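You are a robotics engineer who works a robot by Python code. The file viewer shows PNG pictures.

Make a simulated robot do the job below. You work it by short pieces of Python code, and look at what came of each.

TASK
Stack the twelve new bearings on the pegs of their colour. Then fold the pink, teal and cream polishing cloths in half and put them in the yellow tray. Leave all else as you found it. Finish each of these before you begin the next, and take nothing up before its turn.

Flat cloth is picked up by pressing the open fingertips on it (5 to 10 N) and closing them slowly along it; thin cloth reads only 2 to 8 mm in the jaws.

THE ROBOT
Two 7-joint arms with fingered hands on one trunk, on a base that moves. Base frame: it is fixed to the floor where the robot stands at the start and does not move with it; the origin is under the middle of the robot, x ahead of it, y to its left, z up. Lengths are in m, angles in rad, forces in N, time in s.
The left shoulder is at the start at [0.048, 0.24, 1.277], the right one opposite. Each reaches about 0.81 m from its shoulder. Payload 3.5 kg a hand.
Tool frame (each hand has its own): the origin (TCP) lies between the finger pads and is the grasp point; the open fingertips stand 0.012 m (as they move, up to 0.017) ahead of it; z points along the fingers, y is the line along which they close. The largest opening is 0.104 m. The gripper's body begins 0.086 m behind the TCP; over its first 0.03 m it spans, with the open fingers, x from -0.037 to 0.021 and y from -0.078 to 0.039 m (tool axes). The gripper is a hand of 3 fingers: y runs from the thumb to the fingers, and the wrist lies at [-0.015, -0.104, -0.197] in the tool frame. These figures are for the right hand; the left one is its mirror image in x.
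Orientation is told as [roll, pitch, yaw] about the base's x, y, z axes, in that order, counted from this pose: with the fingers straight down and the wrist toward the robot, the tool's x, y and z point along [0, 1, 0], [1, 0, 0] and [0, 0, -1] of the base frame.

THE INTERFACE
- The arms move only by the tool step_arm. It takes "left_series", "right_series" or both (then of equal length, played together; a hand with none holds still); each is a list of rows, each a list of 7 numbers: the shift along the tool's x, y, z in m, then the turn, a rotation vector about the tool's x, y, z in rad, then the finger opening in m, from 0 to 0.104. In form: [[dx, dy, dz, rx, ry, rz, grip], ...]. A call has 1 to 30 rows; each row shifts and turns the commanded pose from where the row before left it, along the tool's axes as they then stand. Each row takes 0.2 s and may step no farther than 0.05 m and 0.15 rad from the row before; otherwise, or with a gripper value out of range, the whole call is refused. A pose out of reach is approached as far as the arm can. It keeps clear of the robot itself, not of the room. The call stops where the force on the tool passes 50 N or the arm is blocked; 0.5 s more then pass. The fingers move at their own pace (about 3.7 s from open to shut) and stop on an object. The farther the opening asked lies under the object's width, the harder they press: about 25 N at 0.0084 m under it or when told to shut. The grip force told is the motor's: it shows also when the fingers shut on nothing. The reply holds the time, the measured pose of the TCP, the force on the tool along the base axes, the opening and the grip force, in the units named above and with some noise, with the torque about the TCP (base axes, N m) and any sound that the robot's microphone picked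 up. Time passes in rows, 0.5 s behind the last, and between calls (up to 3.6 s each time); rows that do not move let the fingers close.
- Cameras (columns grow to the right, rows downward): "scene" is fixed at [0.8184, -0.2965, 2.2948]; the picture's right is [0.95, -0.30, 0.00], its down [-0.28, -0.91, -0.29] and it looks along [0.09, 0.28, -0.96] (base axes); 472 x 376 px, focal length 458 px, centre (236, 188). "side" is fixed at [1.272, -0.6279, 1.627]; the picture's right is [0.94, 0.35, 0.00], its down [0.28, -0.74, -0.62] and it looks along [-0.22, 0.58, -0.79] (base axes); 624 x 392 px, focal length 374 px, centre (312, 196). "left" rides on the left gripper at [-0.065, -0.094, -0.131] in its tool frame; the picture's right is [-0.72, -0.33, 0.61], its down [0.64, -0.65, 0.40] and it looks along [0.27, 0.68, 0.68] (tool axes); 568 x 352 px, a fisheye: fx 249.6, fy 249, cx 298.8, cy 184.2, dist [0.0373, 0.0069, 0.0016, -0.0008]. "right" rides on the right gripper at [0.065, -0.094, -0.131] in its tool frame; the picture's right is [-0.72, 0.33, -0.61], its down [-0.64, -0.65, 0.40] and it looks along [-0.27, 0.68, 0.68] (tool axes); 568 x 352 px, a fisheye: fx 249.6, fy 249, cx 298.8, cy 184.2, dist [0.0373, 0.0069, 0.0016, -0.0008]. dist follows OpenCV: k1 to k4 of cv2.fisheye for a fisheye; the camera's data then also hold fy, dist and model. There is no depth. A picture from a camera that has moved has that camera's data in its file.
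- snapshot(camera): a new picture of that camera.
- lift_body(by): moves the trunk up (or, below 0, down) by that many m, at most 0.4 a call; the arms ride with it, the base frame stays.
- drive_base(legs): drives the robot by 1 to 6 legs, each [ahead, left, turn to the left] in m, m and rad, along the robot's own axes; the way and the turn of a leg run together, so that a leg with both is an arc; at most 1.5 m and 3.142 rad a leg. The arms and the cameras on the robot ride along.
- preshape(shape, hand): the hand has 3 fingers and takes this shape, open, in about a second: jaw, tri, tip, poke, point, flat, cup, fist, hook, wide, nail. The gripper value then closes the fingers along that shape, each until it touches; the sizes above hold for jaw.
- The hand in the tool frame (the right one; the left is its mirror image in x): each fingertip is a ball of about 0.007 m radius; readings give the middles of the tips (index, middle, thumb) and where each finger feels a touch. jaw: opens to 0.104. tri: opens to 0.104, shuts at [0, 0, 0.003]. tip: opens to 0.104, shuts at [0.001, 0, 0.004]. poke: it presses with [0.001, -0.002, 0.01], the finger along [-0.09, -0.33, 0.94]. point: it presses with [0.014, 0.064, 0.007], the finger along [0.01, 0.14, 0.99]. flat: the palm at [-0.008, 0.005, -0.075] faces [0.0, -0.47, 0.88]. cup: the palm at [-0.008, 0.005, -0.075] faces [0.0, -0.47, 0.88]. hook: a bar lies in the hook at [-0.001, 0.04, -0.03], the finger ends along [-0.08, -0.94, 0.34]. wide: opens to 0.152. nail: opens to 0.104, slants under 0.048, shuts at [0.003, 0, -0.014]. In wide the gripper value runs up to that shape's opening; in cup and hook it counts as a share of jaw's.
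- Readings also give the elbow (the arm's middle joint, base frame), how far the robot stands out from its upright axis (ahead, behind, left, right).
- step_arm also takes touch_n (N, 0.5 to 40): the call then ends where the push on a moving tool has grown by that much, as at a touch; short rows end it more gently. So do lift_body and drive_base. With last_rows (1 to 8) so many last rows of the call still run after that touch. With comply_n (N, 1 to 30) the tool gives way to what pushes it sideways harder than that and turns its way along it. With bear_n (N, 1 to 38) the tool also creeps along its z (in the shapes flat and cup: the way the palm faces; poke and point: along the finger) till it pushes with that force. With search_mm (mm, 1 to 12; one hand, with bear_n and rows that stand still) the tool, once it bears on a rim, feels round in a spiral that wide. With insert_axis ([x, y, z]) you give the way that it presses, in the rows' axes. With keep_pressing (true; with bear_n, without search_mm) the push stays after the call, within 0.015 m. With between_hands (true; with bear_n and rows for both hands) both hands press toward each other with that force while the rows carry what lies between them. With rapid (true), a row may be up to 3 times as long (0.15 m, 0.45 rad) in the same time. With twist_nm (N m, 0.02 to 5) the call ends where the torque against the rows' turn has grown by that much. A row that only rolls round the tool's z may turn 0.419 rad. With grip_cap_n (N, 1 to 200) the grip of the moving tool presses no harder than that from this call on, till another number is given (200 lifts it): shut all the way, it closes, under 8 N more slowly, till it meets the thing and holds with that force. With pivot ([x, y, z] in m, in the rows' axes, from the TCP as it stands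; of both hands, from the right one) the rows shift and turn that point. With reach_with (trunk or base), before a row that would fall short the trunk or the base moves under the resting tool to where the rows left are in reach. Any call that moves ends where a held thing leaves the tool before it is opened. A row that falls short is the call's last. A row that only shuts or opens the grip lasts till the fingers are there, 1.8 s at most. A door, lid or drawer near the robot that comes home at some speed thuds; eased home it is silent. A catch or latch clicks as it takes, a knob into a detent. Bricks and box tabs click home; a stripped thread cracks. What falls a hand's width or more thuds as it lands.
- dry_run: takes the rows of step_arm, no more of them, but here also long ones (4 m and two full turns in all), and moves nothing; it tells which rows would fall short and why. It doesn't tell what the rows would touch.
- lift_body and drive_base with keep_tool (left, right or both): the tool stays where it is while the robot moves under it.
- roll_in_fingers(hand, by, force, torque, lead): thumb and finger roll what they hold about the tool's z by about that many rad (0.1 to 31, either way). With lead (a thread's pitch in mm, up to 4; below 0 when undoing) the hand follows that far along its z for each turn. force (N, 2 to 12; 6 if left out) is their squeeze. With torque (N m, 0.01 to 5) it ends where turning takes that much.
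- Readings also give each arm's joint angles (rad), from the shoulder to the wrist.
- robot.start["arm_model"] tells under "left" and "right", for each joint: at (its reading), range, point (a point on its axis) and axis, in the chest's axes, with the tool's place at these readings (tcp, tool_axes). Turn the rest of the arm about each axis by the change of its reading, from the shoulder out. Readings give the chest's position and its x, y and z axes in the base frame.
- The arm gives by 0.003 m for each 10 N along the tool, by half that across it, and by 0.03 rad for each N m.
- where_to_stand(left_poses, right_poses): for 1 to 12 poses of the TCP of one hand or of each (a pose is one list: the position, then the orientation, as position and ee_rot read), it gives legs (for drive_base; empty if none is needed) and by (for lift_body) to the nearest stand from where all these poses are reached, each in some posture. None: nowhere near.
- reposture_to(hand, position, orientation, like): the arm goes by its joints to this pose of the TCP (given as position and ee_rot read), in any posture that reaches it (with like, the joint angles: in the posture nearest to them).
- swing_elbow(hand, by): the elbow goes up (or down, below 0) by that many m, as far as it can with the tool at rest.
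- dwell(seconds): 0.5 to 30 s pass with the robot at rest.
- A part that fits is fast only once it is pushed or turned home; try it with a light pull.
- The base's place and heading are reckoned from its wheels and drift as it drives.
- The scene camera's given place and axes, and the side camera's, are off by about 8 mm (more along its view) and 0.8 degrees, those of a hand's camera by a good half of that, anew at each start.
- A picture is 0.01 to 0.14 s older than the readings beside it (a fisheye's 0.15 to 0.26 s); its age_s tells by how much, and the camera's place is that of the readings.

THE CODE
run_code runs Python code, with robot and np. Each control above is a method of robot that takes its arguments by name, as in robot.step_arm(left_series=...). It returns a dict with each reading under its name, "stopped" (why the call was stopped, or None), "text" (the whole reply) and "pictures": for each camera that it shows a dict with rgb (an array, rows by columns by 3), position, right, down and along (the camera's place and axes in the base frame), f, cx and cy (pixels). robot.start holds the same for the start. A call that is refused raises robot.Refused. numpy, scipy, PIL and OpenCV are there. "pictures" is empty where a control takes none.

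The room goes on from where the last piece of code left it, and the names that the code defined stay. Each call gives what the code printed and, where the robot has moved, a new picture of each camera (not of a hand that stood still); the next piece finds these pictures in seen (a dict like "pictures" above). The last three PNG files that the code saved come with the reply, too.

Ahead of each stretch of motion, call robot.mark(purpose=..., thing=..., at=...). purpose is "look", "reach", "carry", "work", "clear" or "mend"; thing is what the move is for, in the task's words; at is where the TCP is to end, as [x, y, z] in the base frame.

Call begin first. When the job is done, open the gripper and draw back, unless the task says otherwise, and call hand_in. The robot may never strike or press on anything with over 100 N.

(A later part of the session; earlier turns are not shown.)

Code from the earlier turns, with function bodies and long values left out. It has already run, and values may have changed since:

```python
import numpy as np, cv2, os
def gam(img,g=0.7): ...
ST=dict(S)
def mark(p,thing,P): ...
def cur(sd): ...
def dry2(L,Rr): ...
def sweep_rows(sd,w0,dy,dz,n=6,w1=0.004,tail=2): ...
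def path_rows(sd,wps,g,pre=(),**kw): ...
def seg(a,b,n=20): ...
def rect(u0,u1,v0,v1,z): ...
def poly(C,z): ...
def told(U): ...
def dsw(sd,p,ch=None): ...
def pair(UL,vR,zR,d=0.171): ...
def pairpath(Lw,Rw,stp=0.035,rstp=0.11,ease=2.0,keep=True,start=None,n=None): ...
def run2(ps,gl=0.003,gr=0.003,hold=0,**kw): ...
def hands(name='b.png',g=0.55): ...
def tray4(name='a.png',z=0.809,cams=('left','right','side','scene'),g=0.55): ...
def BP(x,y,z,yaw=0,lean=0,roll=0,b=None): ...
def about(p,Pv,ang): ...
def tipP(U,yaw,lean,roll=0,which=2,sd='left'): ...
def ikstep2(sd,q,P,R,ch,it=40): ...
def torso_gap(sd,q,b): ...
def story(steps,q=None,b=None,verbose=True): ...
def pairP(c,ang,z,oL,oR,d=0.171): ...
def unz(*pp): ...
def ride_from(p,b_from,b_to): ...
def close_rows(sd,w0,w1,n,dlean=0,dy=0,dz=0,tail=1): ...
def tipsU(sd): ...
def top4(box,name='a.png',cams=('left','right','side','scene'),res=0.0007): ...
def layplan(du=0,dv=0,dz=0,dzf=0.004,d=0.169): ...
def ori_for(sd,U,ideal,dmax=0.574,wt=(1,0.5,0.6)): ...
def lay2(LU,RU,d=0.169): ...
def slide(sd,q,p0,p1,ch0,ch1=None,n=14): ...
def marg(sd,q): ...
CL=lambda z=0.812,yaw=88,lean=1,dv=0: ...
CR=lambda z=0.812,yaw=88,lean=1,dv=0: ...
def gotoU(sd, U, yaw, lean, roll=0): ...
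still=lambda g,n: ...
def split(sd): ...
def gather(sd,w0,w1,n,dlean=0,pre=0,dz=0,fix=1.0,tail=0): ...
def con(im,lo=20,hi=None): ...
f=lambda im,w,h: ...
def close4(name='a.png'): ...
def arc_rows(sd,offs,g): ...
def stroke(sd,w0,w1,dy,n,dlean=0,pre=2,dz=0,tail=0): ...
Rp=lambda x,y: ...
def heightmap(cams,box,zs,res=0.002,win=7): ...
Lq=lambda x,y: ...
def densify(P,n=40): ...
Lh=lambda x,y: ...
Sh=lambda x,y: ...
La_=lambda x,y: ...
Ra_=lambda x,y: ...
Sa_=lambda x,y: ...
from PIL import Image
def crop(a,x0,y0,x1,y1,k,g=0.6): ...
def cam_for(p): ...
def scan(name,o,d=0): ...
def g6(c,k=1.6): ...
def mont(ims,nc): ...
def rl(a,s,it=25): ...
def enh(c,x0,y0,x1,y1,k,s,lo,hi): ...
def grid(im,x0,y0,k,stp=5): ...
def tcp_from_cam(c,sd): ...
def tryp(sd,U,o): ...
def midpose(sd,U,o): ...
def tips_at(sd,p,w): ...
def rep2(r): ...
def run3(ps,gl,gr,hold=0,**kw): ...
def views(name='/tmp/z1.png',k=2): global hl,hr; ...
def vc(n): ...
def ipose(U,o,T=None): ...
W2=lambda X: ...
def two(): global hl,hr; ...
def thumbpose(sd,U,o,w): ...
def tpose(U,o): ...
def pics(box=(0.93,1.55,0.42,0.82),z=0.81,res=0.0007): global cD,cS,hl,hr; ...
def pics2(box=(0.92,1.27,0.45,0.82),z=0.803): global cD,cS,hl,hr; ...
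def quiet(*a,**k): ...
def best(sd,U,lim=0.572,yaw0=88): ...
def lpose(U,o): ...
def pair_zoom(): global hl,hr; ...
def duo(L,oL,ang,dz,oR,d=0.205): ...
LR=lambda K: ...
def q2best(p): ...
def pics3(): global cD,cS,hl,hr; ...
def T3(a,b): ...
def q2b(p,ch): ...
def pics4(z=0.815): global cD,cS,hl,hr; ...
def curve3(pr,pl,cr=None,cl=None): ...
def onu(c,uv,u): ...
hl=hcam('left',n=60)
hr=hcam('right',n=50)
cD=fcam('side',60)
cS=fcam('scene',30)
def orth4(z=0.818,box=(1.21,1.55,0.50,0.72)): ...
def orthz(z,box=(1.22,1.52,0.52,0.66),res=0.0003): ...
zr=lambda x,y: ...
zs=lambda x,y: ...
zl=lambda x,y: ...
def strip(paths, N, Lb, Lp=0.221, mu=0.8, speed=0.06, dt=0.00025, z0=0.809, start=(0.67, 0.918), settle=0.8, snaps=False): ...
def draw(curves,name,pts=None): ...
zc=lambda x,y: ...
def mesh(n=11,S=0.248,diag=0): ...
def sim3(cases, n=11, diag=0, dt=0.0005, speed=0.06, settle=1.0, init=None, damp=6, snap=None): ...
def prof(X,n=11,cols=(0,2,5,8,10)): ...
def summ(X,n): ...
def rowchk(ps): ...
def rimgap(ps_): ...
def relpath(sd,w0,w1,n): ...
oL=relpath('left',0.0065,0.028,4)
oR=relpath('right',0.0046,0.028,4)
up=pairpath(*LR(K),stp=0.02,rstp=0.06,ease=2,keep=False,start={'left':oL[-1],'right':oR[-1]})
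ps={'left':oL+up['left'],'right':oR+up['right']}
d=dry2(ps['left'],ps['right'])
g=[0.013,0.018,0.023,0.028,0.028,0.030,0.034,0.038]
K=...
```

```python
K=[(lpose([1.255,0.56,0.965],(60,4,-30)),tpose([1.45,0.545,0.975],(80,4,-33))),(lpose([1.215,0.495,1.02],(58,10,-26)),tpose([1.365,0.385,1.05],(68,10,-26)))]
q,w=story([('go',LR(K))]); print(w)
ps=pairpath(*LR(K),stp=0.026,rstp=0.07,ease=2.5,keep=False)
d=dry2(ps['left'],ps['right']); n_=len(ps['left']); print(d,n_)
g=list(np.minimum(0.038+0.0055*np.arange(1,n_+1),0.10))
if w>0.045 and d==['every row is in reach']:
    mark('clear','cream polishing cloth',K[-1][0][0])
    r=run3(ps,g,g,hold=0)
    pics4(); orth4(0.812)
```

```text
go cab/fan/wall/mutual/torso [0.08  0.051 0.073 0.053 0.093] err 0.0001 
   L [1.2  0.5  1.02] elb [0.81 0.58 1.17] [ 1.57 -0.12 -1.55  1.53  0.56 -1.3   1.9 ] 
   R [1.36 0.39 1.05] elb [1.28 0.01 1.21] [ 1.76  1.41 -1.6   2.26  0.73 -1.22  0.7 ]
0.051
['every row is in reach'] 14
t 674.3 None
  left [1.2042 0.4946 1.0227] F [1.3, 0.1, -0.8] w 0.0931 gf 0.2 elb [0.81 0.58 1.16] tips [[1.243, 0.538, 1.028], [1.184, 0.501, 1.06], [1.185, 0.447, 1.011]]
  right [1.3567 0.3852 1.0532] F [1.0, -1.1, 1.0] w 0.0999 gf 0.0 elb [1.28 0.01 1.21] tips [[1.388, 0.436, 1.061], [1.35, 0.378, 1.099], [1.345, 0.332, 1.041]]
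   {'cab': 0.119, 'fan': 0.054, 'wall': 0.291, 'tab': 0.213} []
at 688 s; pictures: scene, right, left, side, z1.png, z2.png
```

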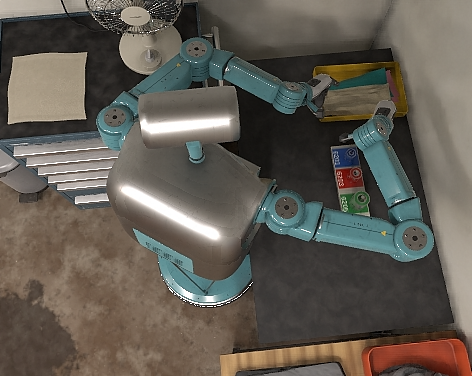

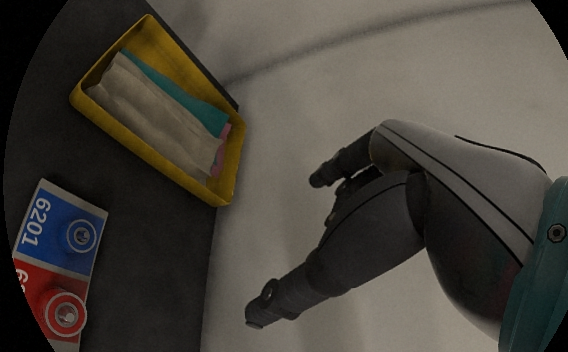

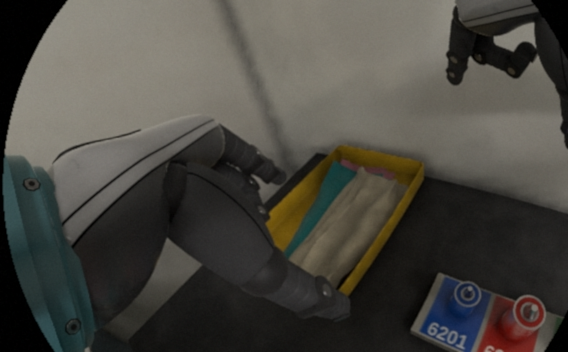

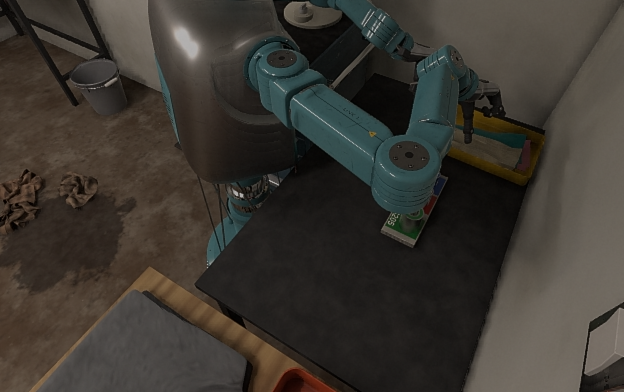

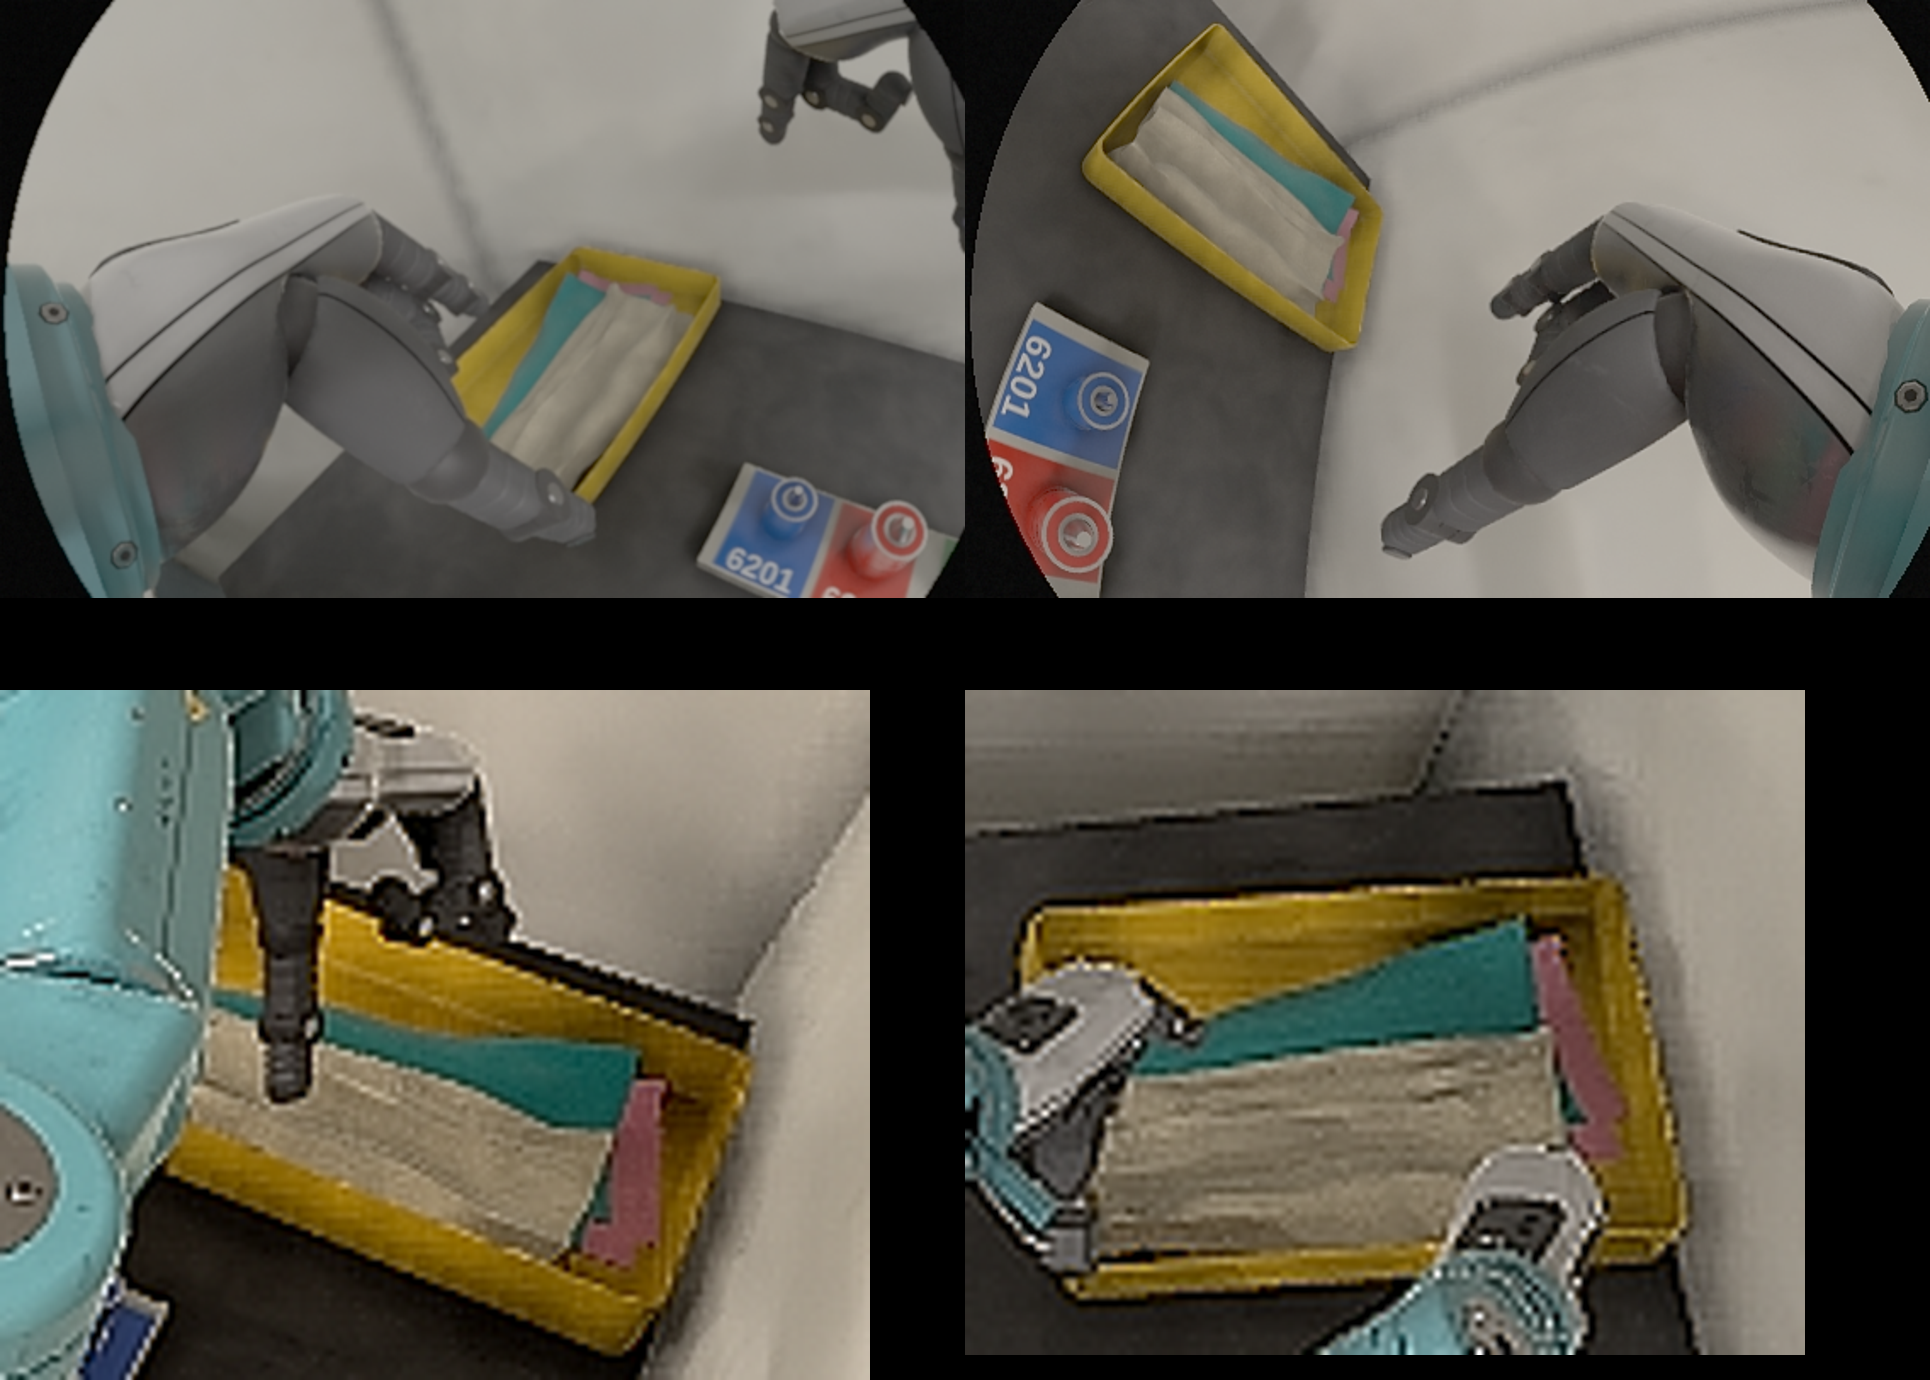

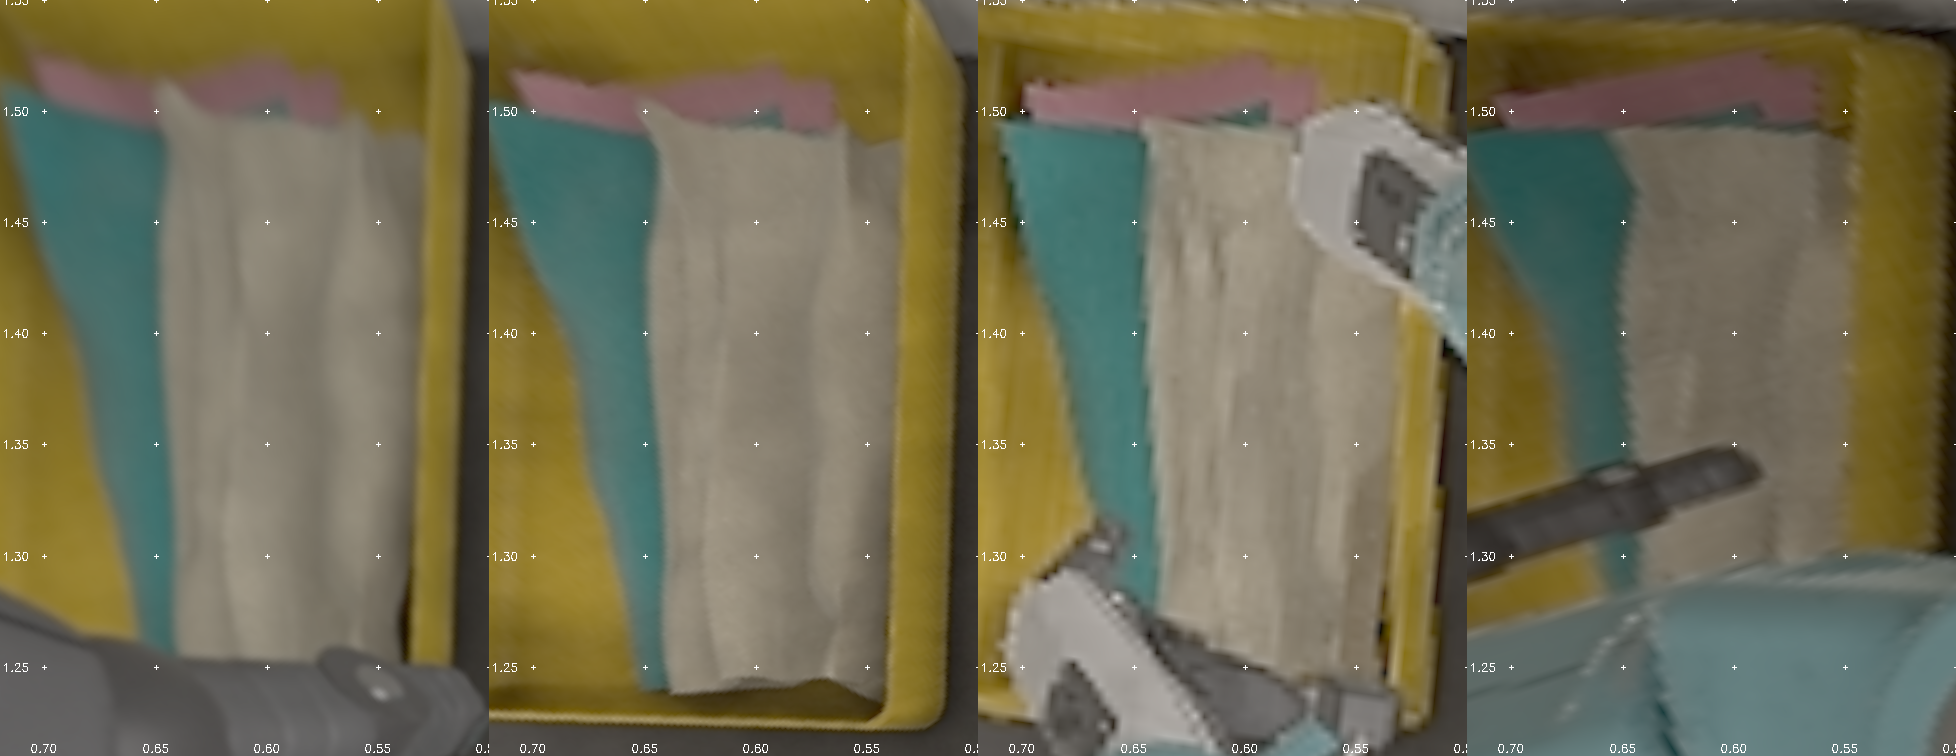

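```python
s0=robot.start['pictures']
up=lambda a,k:Image.fromarray(gam(np.asarray(a),0.75) if 'gam' in globals() else a).resize((a.shape[1]*k,a.shape[0]*k),Image.BICUBIC)
mont([up(s0['scene']['rgb'],2),up(cS['rgb'],2)],2).save('/tmp/z1.png')
mont([up(s0['side']['rgb'],1),up(cD['rgb'],1),enh(cS,320,135,385,228,7,0.6,5,230),enh(hl,400,262,560,344,5,0.6,5,160)],2).save('/tmp/z2.png')
print([k for k in ST if 'open' in k or 'grip' in k],[ST[k] for k in ST if 'open' in k or 'grip' in k])
```

```text
['left_grip_width', 'left_gripper_force', 'right_grip_width', 'right_gripper_force'] [0.0931, 0.2, 0.0999, 0.0]
at 688 s; pictures: z1.png, z2.png
```

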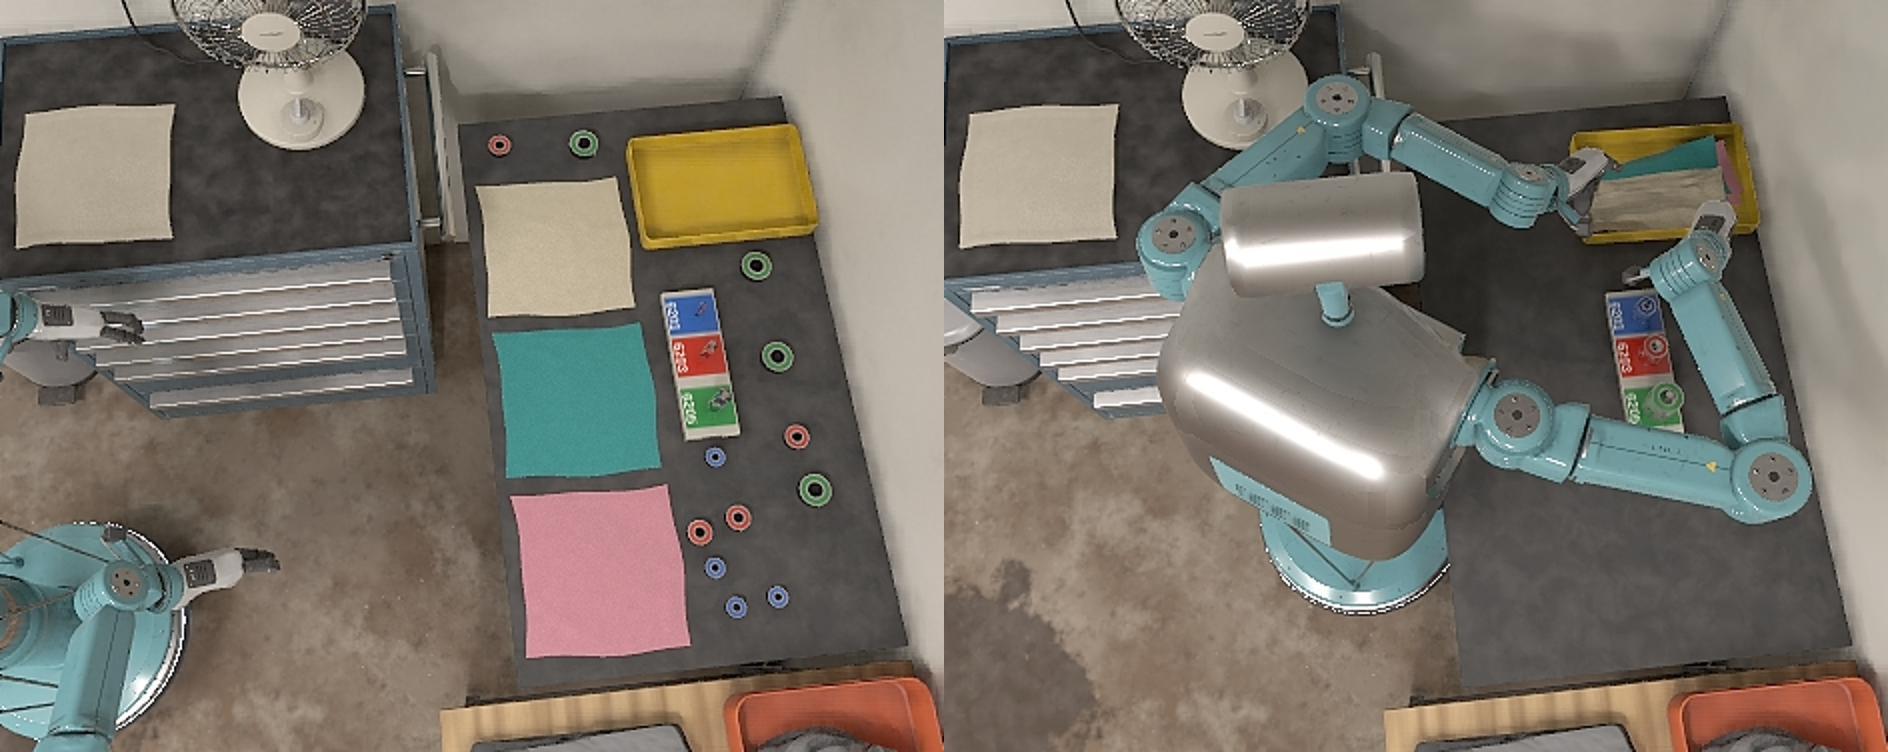

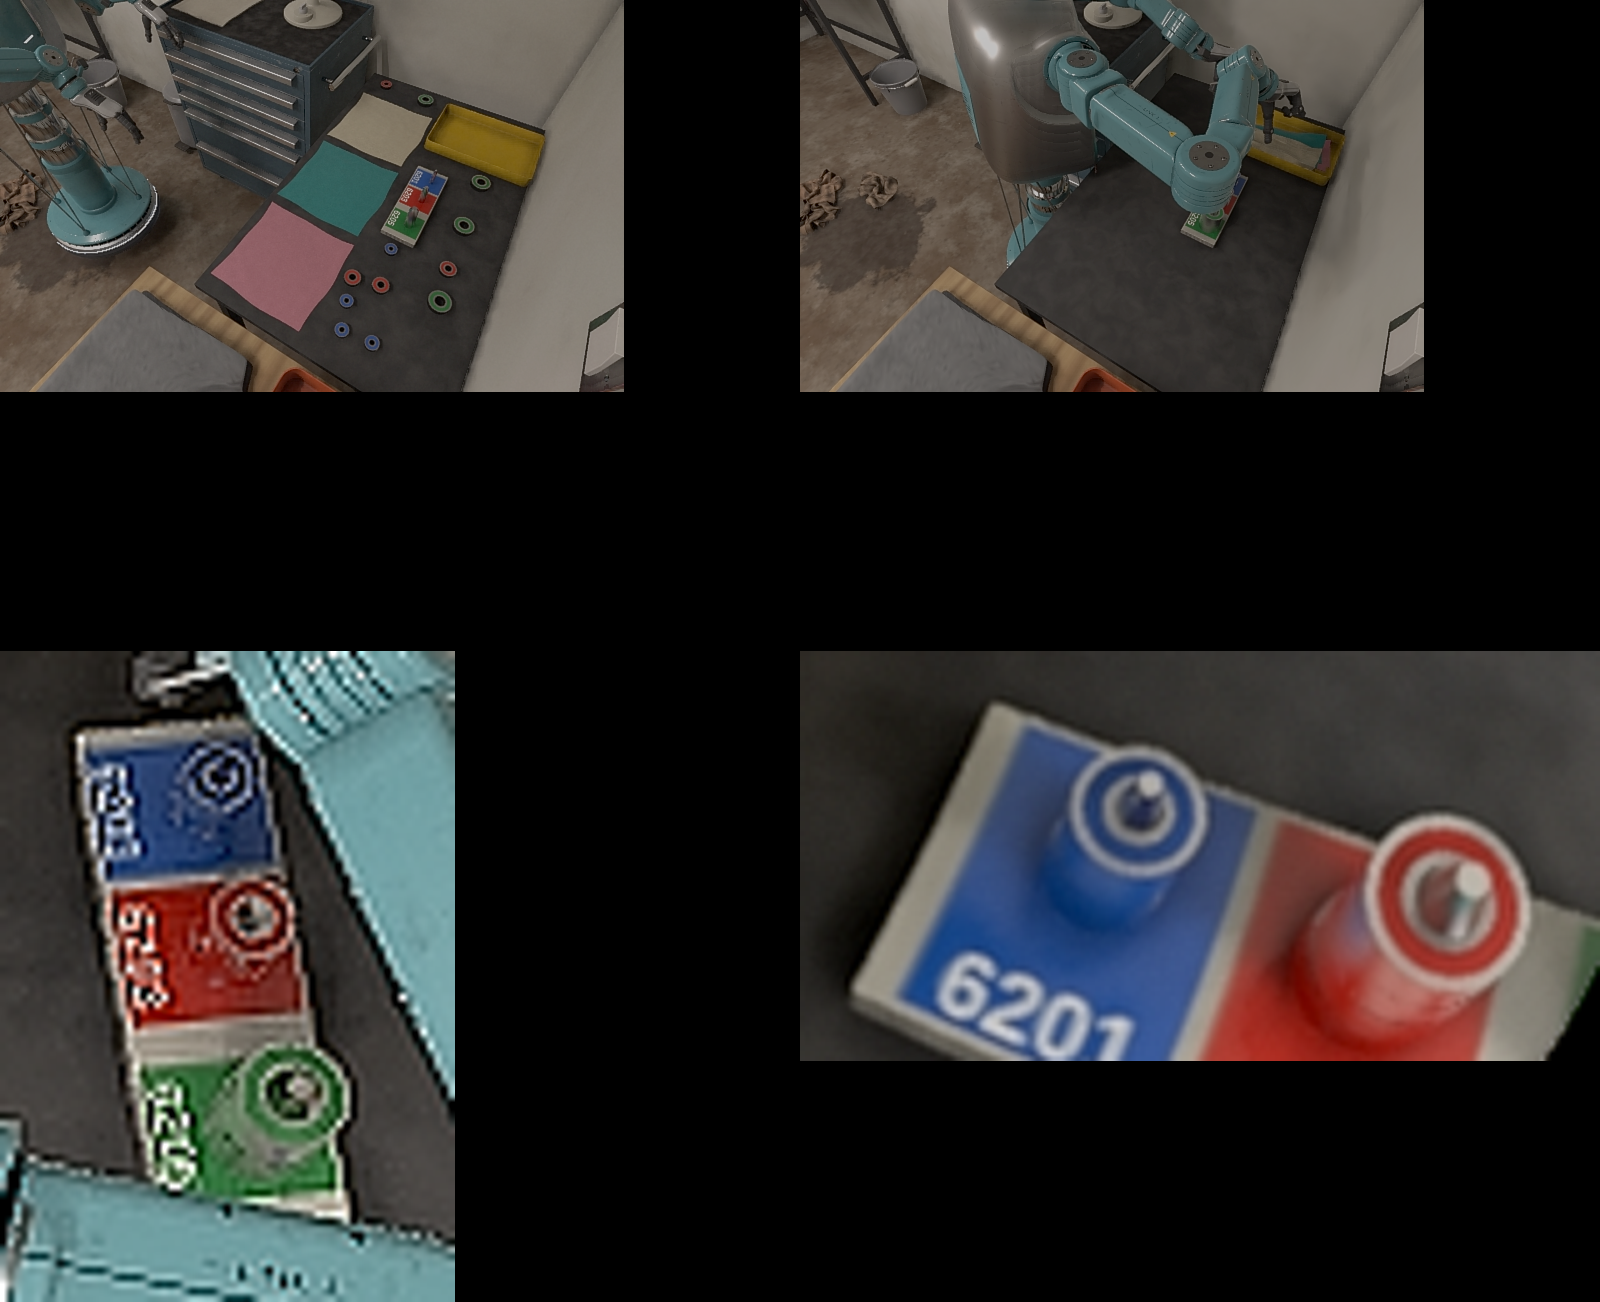

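Request:
hand_in()

```text
Handed in.
```

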